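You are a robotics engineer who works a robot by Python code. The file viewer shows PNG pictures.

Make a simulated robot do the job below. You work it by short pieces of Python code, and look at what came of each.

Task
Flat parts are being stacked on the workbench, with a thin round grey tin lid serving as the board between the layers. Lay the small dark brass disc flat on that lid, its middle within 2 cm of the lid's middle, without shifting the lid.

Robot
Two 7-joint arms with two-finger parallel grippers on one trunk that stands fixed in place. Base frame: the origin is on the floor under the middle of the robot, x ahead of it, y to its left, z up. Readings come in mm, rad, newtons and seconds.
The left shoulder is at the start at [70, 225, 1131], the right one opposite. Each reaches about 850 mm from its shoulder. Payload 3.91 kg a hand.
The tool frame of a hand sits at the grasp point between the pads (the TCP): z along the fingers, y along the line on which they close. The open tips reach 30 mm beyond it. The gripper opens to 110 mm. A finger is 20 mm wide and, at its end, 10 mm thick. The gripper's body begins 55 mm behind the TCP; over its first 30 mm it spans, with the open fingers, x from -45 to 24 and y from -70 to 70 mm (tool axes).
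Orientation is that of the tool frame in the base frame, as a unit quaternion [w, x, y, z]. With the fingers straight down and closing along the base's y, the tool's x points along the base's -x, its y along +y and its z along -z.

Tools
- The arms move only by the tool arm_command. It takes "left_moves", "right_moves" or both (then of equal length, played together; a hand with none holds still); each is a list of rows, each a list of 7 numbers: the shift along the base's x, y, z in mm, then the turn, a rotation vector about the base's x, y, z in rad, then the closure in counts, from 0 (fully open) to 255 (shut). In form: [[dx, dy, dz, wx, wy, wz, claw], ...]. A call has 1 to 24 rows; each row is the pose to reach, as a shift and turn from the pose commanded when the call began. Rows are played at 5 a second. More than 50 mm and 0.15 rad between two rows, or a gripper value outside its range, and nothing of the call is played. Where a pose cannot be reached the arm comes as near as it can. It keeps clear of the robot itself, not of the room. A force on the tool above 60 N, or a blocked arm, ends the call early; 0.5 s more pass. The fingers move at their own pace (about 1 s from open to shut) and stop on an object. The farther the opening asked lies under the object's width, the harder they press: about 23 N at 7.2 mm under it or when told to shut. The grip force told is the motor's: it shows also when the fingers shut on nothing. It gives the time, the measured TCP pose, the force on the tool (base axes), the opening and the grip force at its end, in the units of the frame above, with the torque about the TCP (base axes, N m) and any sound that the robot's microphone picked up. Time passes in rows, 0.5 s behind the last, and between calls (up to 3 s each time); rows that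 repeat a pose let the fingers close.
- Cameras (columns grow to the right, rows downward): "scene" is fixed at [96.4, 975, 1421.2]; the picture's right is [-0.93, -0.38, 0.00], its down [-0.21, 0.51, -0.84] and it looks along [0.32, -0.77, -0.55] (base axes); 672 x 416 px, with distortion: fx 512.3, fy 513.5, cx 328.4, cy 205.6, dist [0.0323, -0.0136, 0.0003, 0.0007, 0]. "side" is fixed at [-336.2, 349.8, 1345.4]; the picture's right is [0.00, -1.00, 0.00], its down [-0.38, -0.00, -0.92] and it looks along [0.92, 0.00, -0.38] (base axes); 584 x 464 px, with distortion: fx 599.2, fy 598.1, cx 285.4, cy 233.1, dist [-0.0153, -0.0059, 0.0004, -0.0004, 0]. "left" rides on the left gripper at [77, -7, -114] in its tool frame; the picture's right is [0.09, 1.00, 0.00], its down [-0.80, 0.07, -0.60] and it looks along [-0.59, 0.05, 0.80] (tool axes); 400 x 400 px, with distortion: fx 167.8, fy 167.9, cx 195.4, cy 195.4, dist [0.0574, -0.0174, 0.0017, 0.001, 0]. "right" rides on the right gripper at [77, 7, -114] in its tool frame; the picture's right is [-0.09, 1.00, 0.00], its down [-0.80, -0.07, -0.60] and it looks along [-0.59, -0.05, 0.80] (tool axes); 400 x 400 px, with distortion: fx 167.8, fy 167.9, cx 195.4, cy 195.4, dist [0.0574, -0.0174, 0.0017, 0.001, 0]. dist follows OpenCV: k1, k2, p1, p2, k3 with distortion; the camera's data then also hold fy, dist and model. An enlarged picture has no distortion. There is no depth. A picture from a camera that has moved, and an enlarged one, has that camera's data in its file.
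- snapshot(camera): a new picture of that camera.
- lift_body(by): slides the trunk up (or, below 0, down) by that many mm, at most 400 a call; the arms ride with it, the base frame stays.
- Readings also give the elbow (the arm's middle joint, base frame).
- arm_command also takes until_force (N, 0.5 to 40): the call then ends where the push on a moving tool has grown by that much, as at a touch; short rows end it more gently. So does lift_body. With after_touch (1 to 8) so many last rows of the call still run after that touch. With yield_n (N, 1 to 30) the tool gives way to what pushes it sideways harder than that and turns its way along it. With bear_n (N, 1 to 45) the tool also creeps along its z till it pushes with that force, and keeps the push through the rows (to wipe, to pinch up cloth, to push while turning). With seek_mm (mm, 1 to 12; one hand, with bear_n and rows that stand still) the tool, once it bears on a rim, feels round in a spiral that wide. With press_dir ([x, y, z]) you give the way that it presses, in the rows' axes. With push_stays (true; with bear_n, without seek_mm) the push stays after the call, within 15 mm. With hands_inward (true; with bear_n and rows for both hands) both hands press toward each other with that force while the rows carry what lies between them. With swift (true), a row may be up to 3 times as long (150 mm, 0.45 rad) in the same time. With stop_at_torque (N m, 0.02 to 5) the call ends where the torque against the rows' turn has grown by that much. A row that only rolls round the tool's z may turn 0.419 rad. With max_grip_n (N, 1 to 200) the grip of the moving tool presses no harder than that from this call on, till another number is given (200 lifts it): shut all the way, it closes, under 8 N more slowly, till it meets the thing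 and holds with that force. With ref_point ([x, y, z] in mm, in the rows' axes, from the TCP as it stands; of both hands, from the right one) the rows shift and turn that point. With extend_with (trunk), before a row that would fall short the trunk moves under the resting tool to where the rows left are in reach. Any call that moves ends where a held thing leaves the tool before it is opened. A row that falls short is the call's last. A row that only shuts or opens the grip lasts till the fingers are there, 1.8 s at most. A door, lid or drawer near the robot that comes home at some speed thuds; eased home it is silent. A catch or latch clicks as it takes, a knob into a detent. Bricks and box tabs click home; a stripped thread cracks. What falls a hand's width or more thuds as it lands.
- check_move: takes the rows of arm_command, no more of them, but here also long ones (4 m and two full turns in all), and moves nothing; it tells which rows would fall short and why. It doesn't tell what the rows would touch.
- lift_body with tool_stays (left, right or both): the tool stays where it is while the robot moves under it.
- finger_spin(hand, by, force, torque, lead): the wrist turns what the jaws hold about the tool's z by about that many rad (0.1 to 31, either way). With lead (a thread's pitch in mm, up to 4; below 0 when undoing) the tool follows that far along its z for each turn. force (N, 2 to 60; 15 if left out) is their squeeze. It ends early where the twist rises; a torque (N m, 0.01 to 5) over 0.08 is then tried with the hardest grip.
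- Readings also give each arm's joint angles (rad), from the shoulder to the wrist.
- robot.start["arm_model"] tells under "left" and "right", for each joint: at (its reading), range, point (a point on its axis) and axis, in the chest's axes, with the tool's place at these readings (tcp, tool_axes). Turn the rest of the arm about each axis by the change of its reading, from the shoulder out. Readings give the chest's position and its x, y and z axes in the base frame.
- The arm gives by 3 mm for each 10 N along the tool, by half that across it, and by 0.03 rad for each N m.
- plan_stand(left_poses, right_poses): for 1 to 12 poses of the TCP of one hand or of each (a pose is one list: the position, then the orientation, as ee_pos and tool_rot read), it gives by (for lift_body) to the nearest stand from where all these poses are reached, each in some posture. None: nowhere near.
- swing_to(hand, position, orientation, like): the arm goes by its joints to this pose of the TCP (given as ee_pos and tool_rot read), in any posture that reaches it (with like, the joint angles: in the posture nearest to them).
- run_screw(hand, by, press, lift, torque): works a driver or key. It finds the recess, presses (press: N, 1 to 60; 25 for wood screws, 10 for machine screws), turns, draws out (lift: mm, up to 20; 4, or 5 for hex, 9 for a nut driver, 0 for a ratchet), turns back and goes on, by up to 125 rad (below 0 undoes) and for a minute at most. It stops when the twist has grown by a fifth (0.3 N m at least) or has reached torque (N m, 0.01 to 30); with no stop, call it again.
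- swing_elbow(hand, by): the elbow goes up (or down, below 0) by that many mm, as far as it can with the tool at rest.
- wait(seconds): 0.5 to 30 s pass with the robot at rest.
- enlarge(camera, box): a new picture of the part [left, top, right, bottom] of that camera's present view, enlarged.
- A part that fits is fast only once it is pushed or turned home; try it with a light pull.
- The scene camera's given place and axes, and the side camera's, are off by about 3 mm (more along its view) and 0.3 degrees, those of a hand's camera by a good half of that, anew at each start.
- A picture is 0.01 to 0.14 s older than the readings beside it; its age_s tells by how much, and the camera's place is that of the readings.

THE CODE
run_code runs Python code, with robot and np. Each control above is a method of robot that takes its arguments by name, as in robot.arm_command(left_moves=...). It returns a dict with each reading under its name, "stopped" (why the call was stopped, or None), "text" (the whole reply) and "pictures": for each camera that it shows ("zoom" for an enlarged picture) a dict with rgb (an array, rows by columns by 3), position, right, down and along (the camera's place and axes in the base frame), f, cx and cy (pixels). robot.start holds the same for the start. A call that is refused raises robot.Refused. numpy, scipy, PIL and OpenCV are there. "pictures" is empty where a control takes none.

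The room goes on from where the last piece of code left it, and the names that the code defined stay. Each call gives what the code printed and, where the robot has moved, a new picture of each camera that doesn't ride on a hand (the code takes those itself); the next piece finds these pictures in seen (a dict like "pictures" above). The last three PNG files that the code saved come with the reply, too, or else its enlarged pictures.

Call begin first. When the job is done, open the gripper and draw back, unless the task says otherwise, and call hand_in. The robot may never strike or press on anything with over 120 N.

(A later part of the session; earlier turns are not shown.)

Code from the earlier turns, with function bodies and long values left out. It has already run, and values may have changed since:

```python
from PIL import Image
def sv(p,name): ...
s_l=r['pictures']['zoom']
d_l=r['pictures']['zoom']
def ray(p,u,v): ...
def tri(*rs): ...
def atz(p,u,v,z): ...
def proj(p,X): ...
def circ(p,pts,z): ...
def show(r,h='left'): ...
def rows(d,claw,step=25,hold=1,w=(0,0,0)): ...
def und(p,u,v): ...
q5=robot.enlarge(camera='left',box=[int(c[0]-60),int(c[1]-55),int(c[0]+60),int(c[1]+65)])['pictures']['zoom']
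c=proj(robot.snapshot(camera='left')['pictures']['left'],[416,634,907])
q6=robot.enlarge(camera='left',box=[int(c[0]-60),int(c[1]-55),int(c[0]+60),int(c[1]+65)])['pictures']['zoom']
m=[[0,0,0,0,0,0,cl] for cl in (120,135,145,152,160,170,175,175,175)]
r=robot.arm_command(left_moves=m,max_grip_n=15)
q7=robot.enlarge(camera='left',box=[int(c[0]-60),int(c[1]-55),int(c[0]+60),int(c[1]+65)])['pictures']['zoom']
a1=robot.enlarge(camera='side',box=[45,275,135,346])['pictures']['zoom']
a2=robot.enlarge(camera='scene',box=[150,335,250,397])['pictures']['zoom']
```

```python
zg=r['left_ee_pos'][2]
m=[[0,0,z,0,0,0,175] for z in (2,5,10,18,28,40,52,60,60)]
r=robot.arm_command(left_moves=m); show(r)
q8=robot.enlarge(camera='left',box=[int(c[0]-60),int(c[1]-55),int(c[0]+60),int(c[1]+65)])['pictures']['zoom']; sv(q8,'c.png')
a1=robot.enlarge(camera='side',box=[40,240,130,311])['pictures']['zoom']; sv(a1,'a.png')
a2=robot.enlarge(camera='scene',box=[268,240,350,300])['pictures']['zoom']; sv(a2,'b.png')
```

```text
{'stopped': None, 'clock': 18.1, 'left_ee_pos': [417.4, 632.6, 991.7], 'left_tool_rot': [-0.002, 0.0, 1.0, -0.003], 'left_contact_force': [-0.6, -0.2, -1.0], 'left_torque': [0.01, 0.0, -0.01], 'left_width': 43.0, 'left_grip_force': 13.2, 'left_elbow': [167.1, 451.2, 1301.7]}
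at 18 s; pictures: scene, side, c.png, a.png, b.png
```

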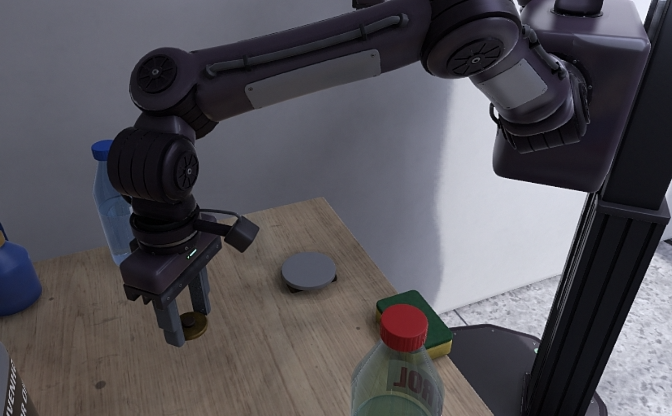

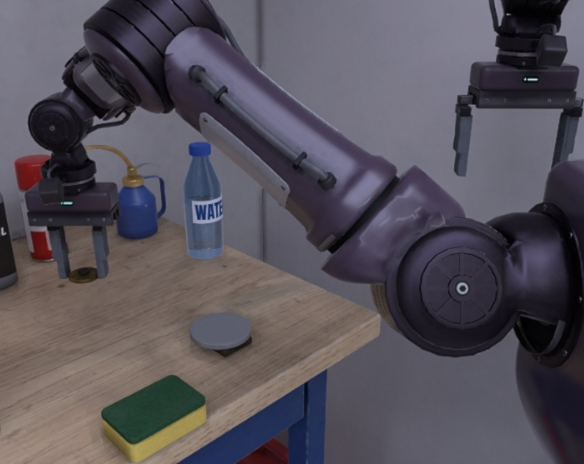

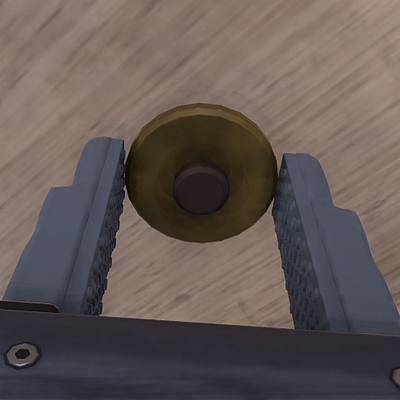

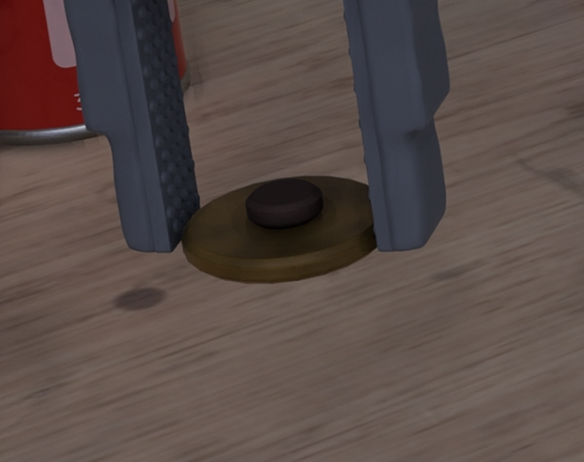

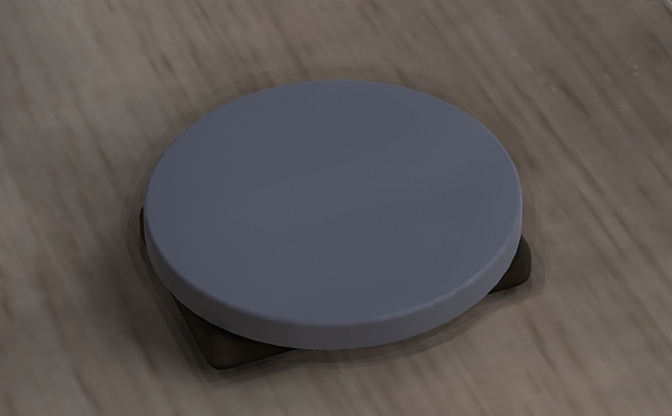

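```python
cur=np.array(r['left_ee_pos'])
m=rows([351.5-cur[0],437-cur[1],0],175,step=14,hold=2)
print(len(m),robot.check_move(left_moves=m)['text'])
r=robot.arm_command(left_moves=m); show(r)
q9=robot.enlarge(camera='left',box=[136,100,256,220])['pictures']['zoom']; sv(q9,'c.png')
a1=robot.enlarge(camera='side',box=[160,265,285,365])['pictures']['zoom']; sv(a1,'a.png')
a2=robot.enlarge(camera='scene',box=[240,215,380,302])['pictures']['zoom']; sv(a2,'b.png')
```

```text
17 every row is in reach
{'stopped': None, 'clock': 21.6, 'left_ee_pos': [353.1, 438.1, 991.4], 'left_tool_rot': [-0.001, 0.0, 1.0, -0.004], 'left_contact_force': [0.3, 0.2, -0.4], 'left_torque': [0.04, 0.0, 0.03], 'left_width': 43.0, 'left_grip_force': 13.2, 'left_elbow': [58.8, 460.8, 1322.3]}
at 22 s; pictures: scene, side, c.png, a.png, b.png
```

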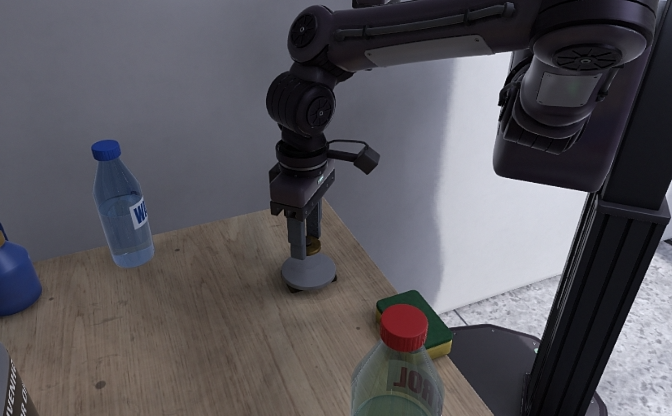

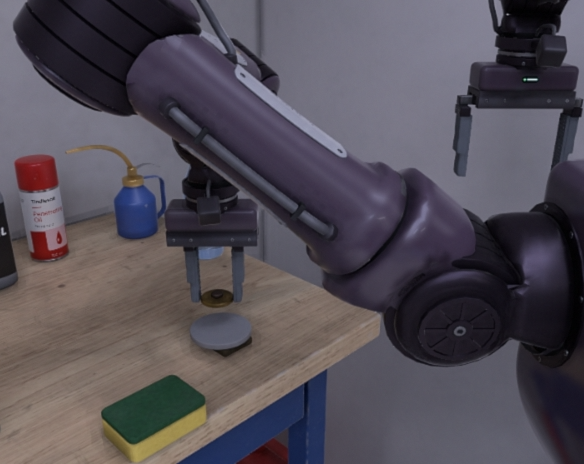

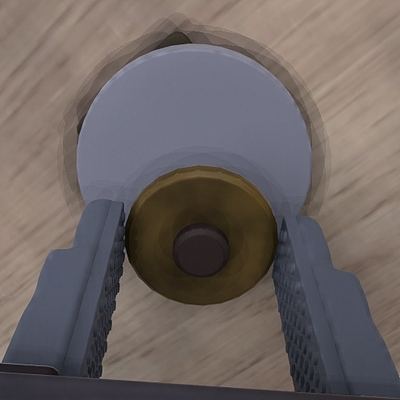

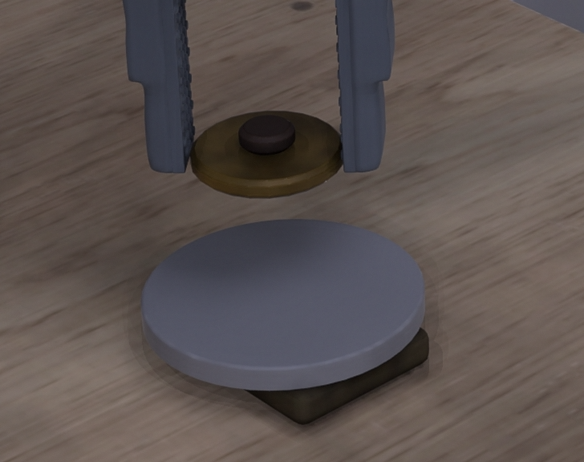

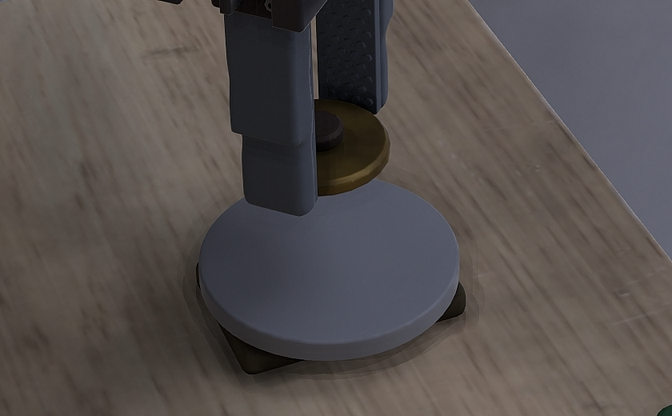

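```python
zd=r['left_ee_pos'][2]-zg+905.5
for zl in (918,919,920.5):
    print(zl,'hand lid',circ(q9,[(77,160),(194,50),(311,165),(110,80),(285,88)],zl)[:2],'side lid',circ(a1,[(143,298),(290,219),(425,288),(280,368)],zl)[:2],'scene lid',circ(a2,[(199,262),(458,255),(330,342),(420,199),(235,207)],zl)[:2])
print('hand disc',circ(q9,[(125,235),(202,173),(278,238),(202,304)],zd))
print('side disc',circ(a1,[(191,150),(270,111),(342,145),(265,183)],zd))
print('boss',tri(ray(q9,202,252),ray(a1,266,128)))
```

```text
918 hand lid (array([350.8, 436.9]), np.float64(81.6)) side lid (array([358.5, 437.3]), np.float64(81.9)) scene lid (array([349.9, 435.5]), np.float64(80.4))
919 hand lid (array([350.4, 436.9]), np.float64(81.2)) side lid (array([356.9, 437.1]), np.float64(81.7)) scene lid (array([349.4, 436.6]), np.float64(80.3))
920.5 hand lid (array([349.8, 436.9]), np.float64(80.5)) side lid (array([354.5, 436.8]), np.float64(81.5)) scene lid (array([348.6, 438.2]), np.float64(80.0))
hand disc (array([351.7, 439.7]), np.float64(42.5), array([ 0.4, -0.4,  0.4, -0.3]))
side disc (array([358.9, 440.5]), np.float64(42.8), array([ 0., -0.,  0., -0.]))
boss (array([347.9, 439.3, 977.2]), [0.2, 0.2])
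at 22 s; pictures: none, as the robot has not moved
```

```python
m=rows([-0.5,-2,-33],175,step=6,hold=2)
r=robot.arm_command(left_moves=m,until_force=3); show(r)
q10=robot.enlarge(camera='left',box=[136,110,256,230])['pictures']['zoom']; sv(q10,'c.png')
a1=robot.enlarge(camera='side',box=[180,300,265,368])['pictures']['zoom']; sv(a1,'a.png')
a2=robot.enlarge(camera='scene',box=[268,240,350,300])['pictures']['zoom']; sv(a2,'b.png')
```

```text
{'stopped': None, 'clock': 23.4, 'left_ee_pos': [351.2, 435.7, 959.5], 'left_tool_rot': [-0.002, 0.0, 1.0, -0.003], 'left_contact_force': [-0.2, -0.7, -0.9], 'left_torque': [0.01, -0.01, -0.01], 'left_width': 43.0, 'left_grip_force': 13.1, 'left_elbow': [67.0, 469.9, 1309.2]}
at 23 s; pictures: scene, side, c.png, a.png, b.png
```

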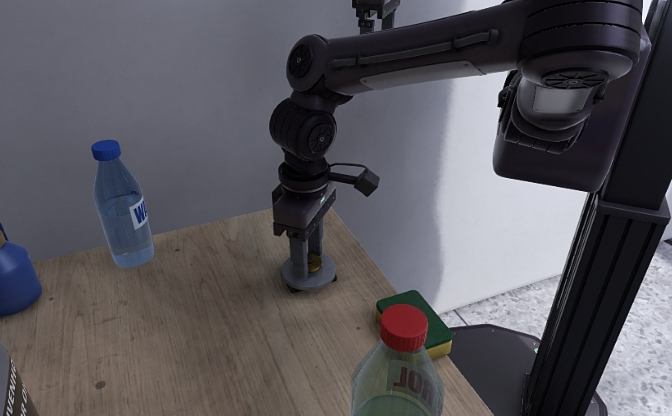

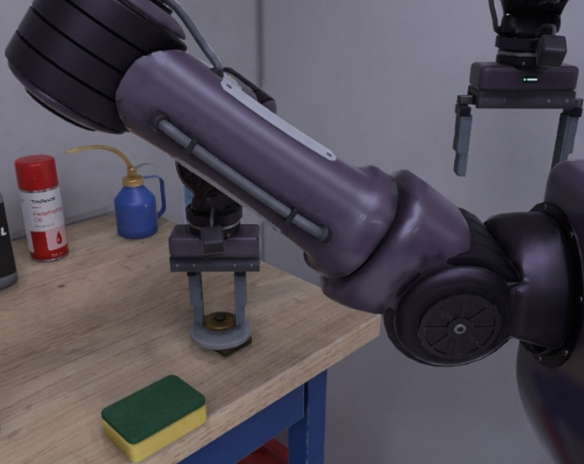

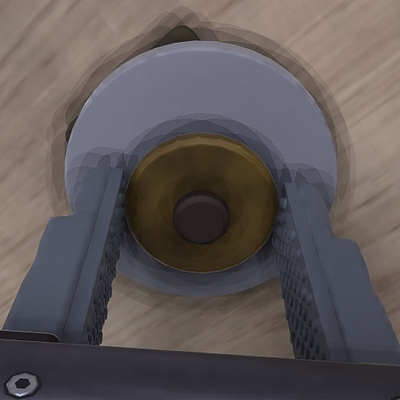

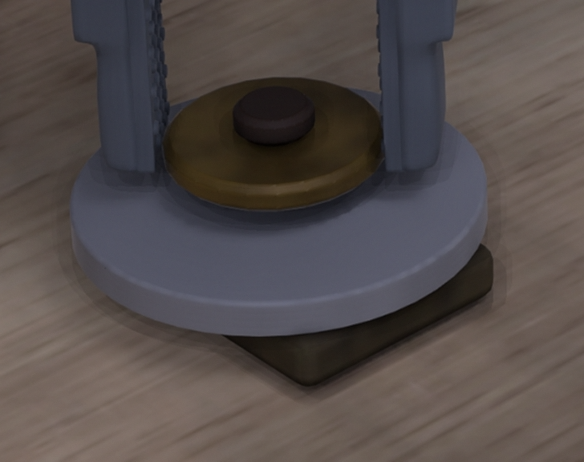

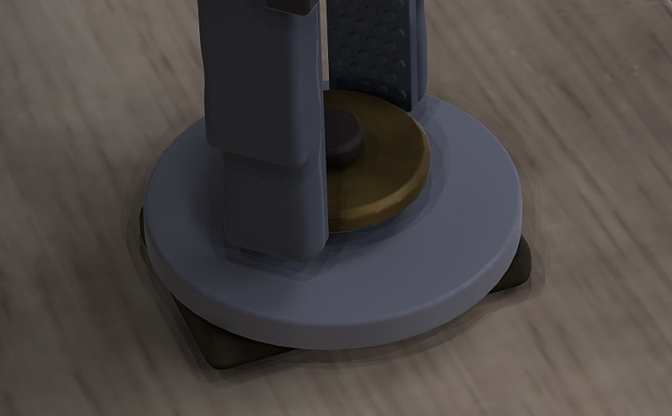

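```python
m=[[0,0,-0.8*(i+1),0,0,0,175] for i in range(18)]
r=robot.arm_command(left_moves=m,until_force=2); show(r)
q11=robot.enlarge(camera='left',box=[136,110,256,230])['pictures']['zoom']; sv(q11,'c.png')
a1=robot.enlarge(camera='side',box=[180,300,265,368])['pictures']['zoom']; sv(a1,'a.png')
a2=robot.enlarge(camera='scene',box=[268,240,350,300])['pictures']['zoom']; sv(a2,'b.png')
```

```text
{'stopped': "stopped in row 12 (left hand): the force on the tool changed by as much as was asked; the commanded pose now lies on the row's line, as far along as the tool got", 'clock': 26.3, 'left_ee_pos': [350.9, 435.7, 950.4], 'left_tool_rot': [-0.001, 0.0, 1.0, -0.003], 'left_contact_force': [0.5, 0.6, 1.2], 'left_torque': [0.05, 0.0, -0.04], 'left_width': 43.0, 'left_grip_force': 13.3, 'left_elbow': [68.1, 472.2, 1302.9]}
at 26 s; pictures: scene, side, c.png, a.png, b.png
```

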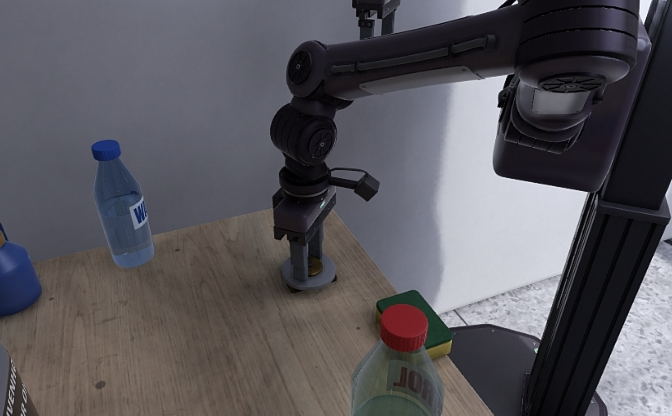

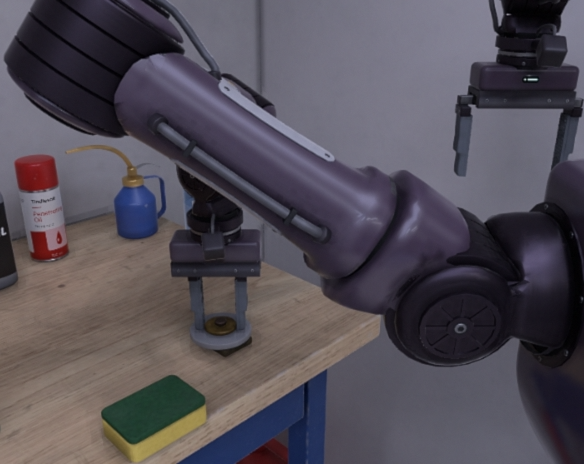

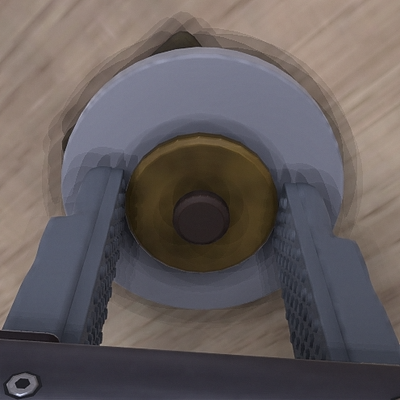

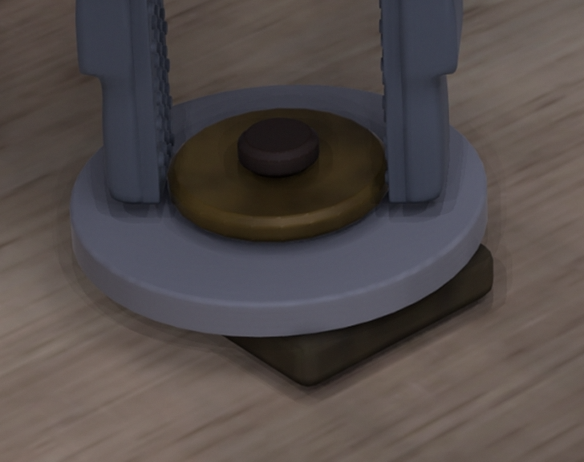

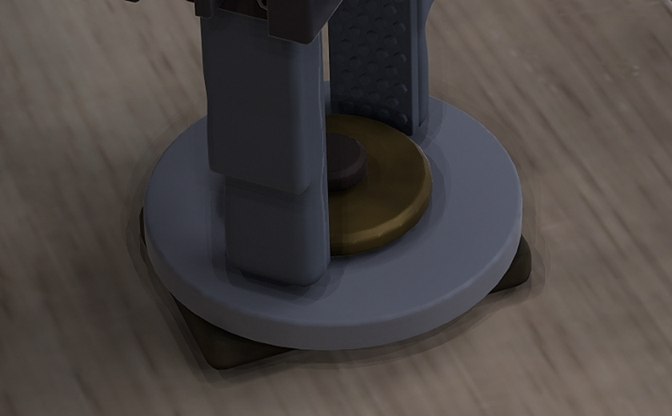

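```python
m=[[0,0,0.3,0,0,0,cl] for cl in (165,158,150,143,138,136,136,136)]
r=robot.arm_command(left_moves=m); show(r)
q12=robot.enlarge(camera='left',box=[136,110,256,230])['pictures']['zoom']; sv(q12,'c.png')
if r['left_width']>48:
    m=[[0,0,z,0,0,0,136] for z in (2,5,10,16,25,40,60,80)]
    r=robot.arm_command(left_moves=m); show(r)
a1=robot.enlarge(camera='side',box=[180,300,265,368])['pictures']['zoom']; sv(a1,'a.png')
a2=robot.enlarge(camera='scene',box=[268,240,350,300])['pictures']['zoom']; sv(a2,'b.png')
```

```text
{'stopped': None, 'clock': 28.4, 'left_ee_pos': [352.3, 435.1, 950.9], 'left_tool_rot': [-0.002, 0.001, 1.0, 0.001], 'left_contact_force': [0.2, 0.4, -0.4], 'left_torque': [-0.01, 0.0, -0.01], 'left_width': 51.3, 'left_grip_force': 0.1, 'left_elbow': [71.0, 472.4, 1305.9]}
{'stopped': None, 'clock': 30.5, 'left_ee_pos': [350.5, 434.2, 1030.9], 'left_tool_rot': [-0.001, 0.002, 1.0, 0.001], 'left_contact_force': [-0.5, 0.2, 0.4], 'left_torque': [0.01, 0.01, -0.03], 'left_width': 51.3, 'left_grip_force': 0.1, 'left_elbow': [54.2, 448.5, 1333.8]}
at 30 s; pictures: scene, side, c.png, a.png, b.png
```

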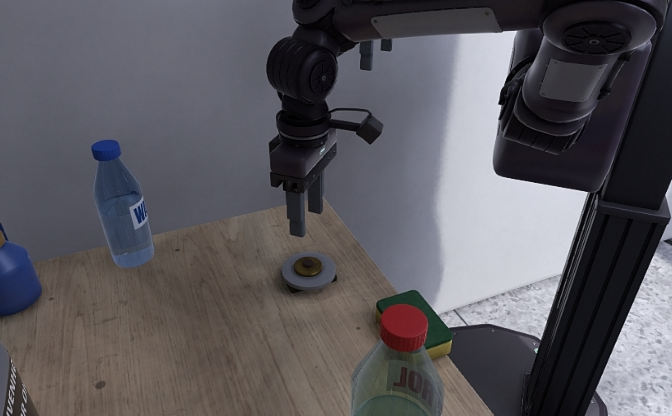

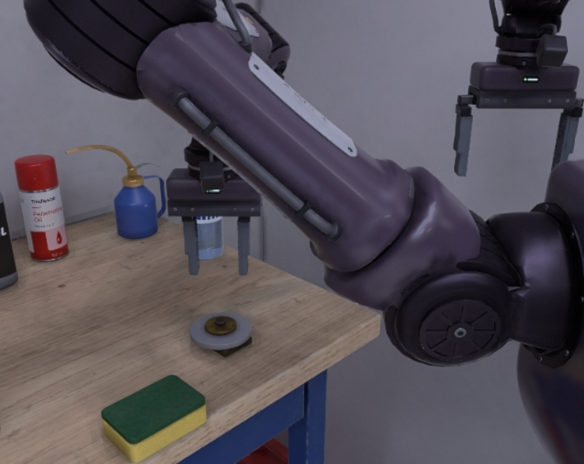

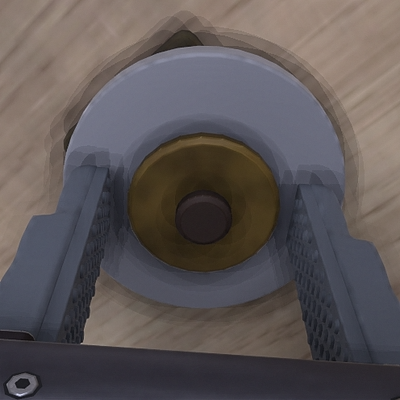

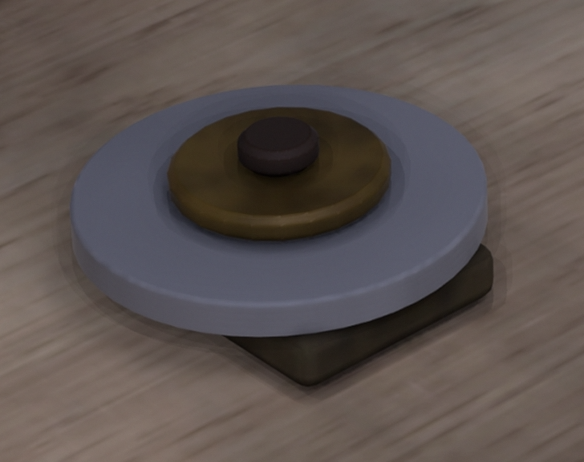

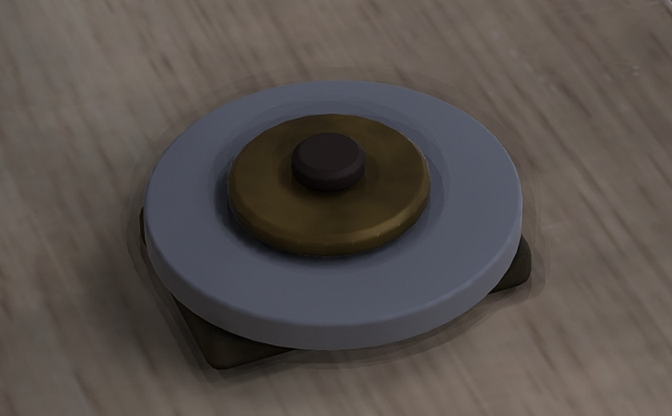

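```python
r=robot.arm_command(left_moves=rows([-26,-22,55],0,step=15,hold=2)); show(r)
r=robot.wait(seconds=3); show(r)
a1=robot.enlarge(camera='side',box=[180,300,265,368])['pictures']['zoom']; sv(a1,'a.png')
a2=robot.enlarge(camera='scene',box=[268,240,350,300])['pictures']['zoom']; sv(a2,'b.png')
print('scene: lid',circ(a2,[(146,205),(333,80),(521,197),(333,325)],919.5)[:2],'disc',circ(a2,[(229,182),(330,114),(429,176),(330,243)],924.5)[:2])
print('side: lid',circ(a1,[(72,210),(290,85),(487,185),(275,303)],919.5)[:2],'disc',circ(a1,[(169,170),(285,107),(390,160),(278,222)],924.5)[:2])
# before/after overlay of the lid's outline
ov=np.concatenate([(0.5*np.asarray(s_l['rgb'],float)+0.5*np.asarray(a2['rgb'],float))[:416], (0.5*np.asarray(d_l['rgb'],float)+0.5*np.asarray(a1['rgb'],float))[:416]],1)
Image.fromarray(ov.astype('uint8')).save('c.png')
```

```text
{'stopped': None, 'clock': 32.2, 'left_ee_pos': [325.7, 412.5, 1086.8], 'left_tool_rot': [-0.002, 0.001, 1.0, 0.0], 'left_contact_force': [-0.4, -0.3, -0.6], 'left_torque': [-0.02, 0.0, -0.02], 'left_width': 110.1, 'left_grip_force': 0.1, 'left_elbow': [23.5, 423.6, 1350.7]}
{'stopped': None, 'clock': 35.2, 'left_ee_pos': [325.5, 412.3, 1086.8], 'left_tool_rot': [-0.002, 0.001, 1.0, 0.0], 'left_contact_force': [-0.1, 0.9, -0.9], 'left_torque': [-0.02, 0.0, -0.01], 'left_width': 110.1, 'left_grip_force': 0.1, 'left_elbow': [23.5, 423.6, 1350.7]}
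scene: lid (array([349.1, 436.8]), np.float64(81.2)) disc (array([350.3, 436.5]), np.float64(43.1))
side: lid (array([356. , 437.2]), np.float64(81.5)) disc (array([357.5, 437.2]), np.float64(43.4))
at 35 s; pictures: scene, side, a.png, b.png, c.png
```

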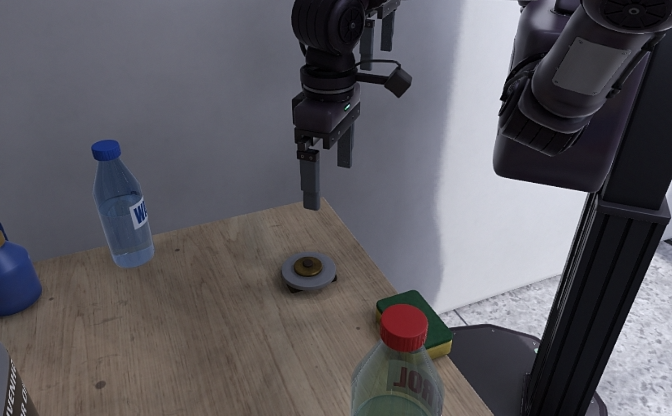

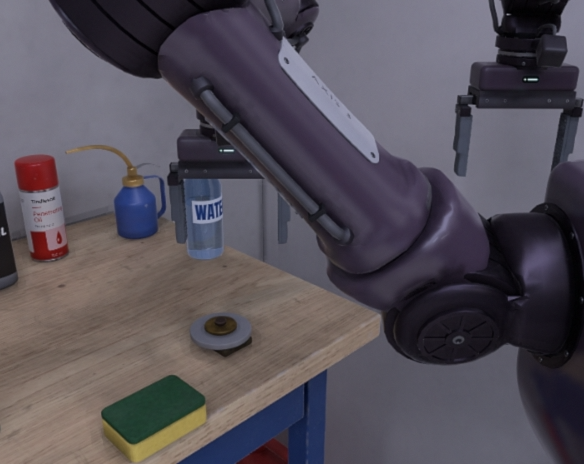

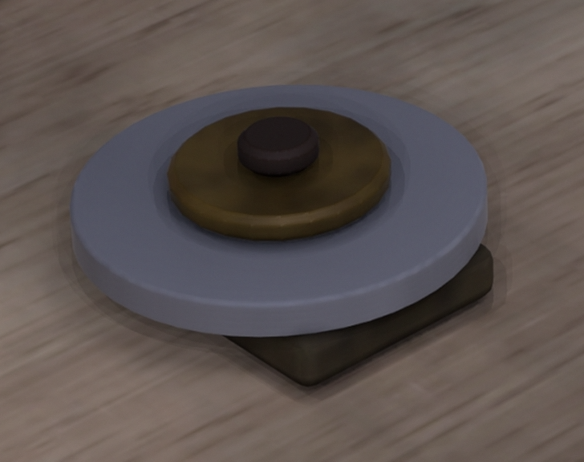

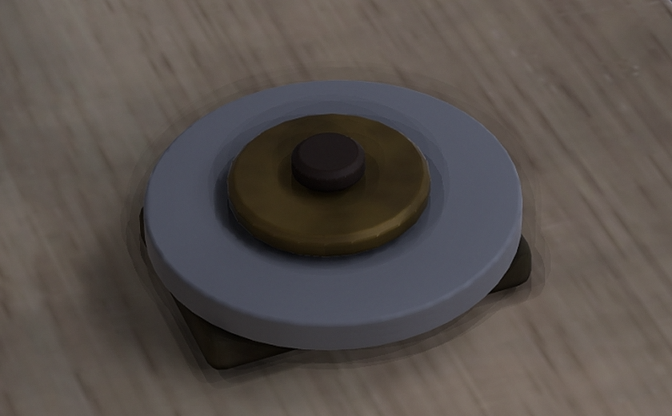

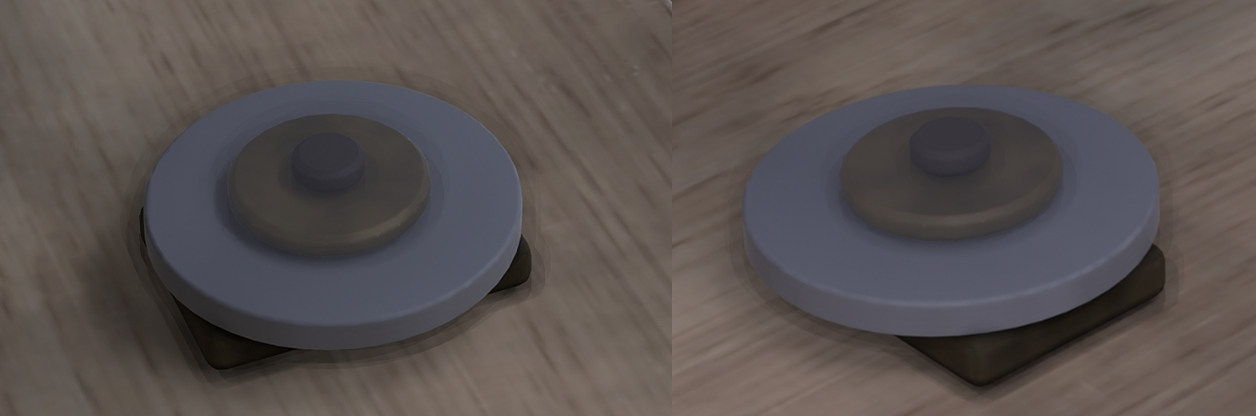

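Request:
hand_in()

```text
Handed in.
```

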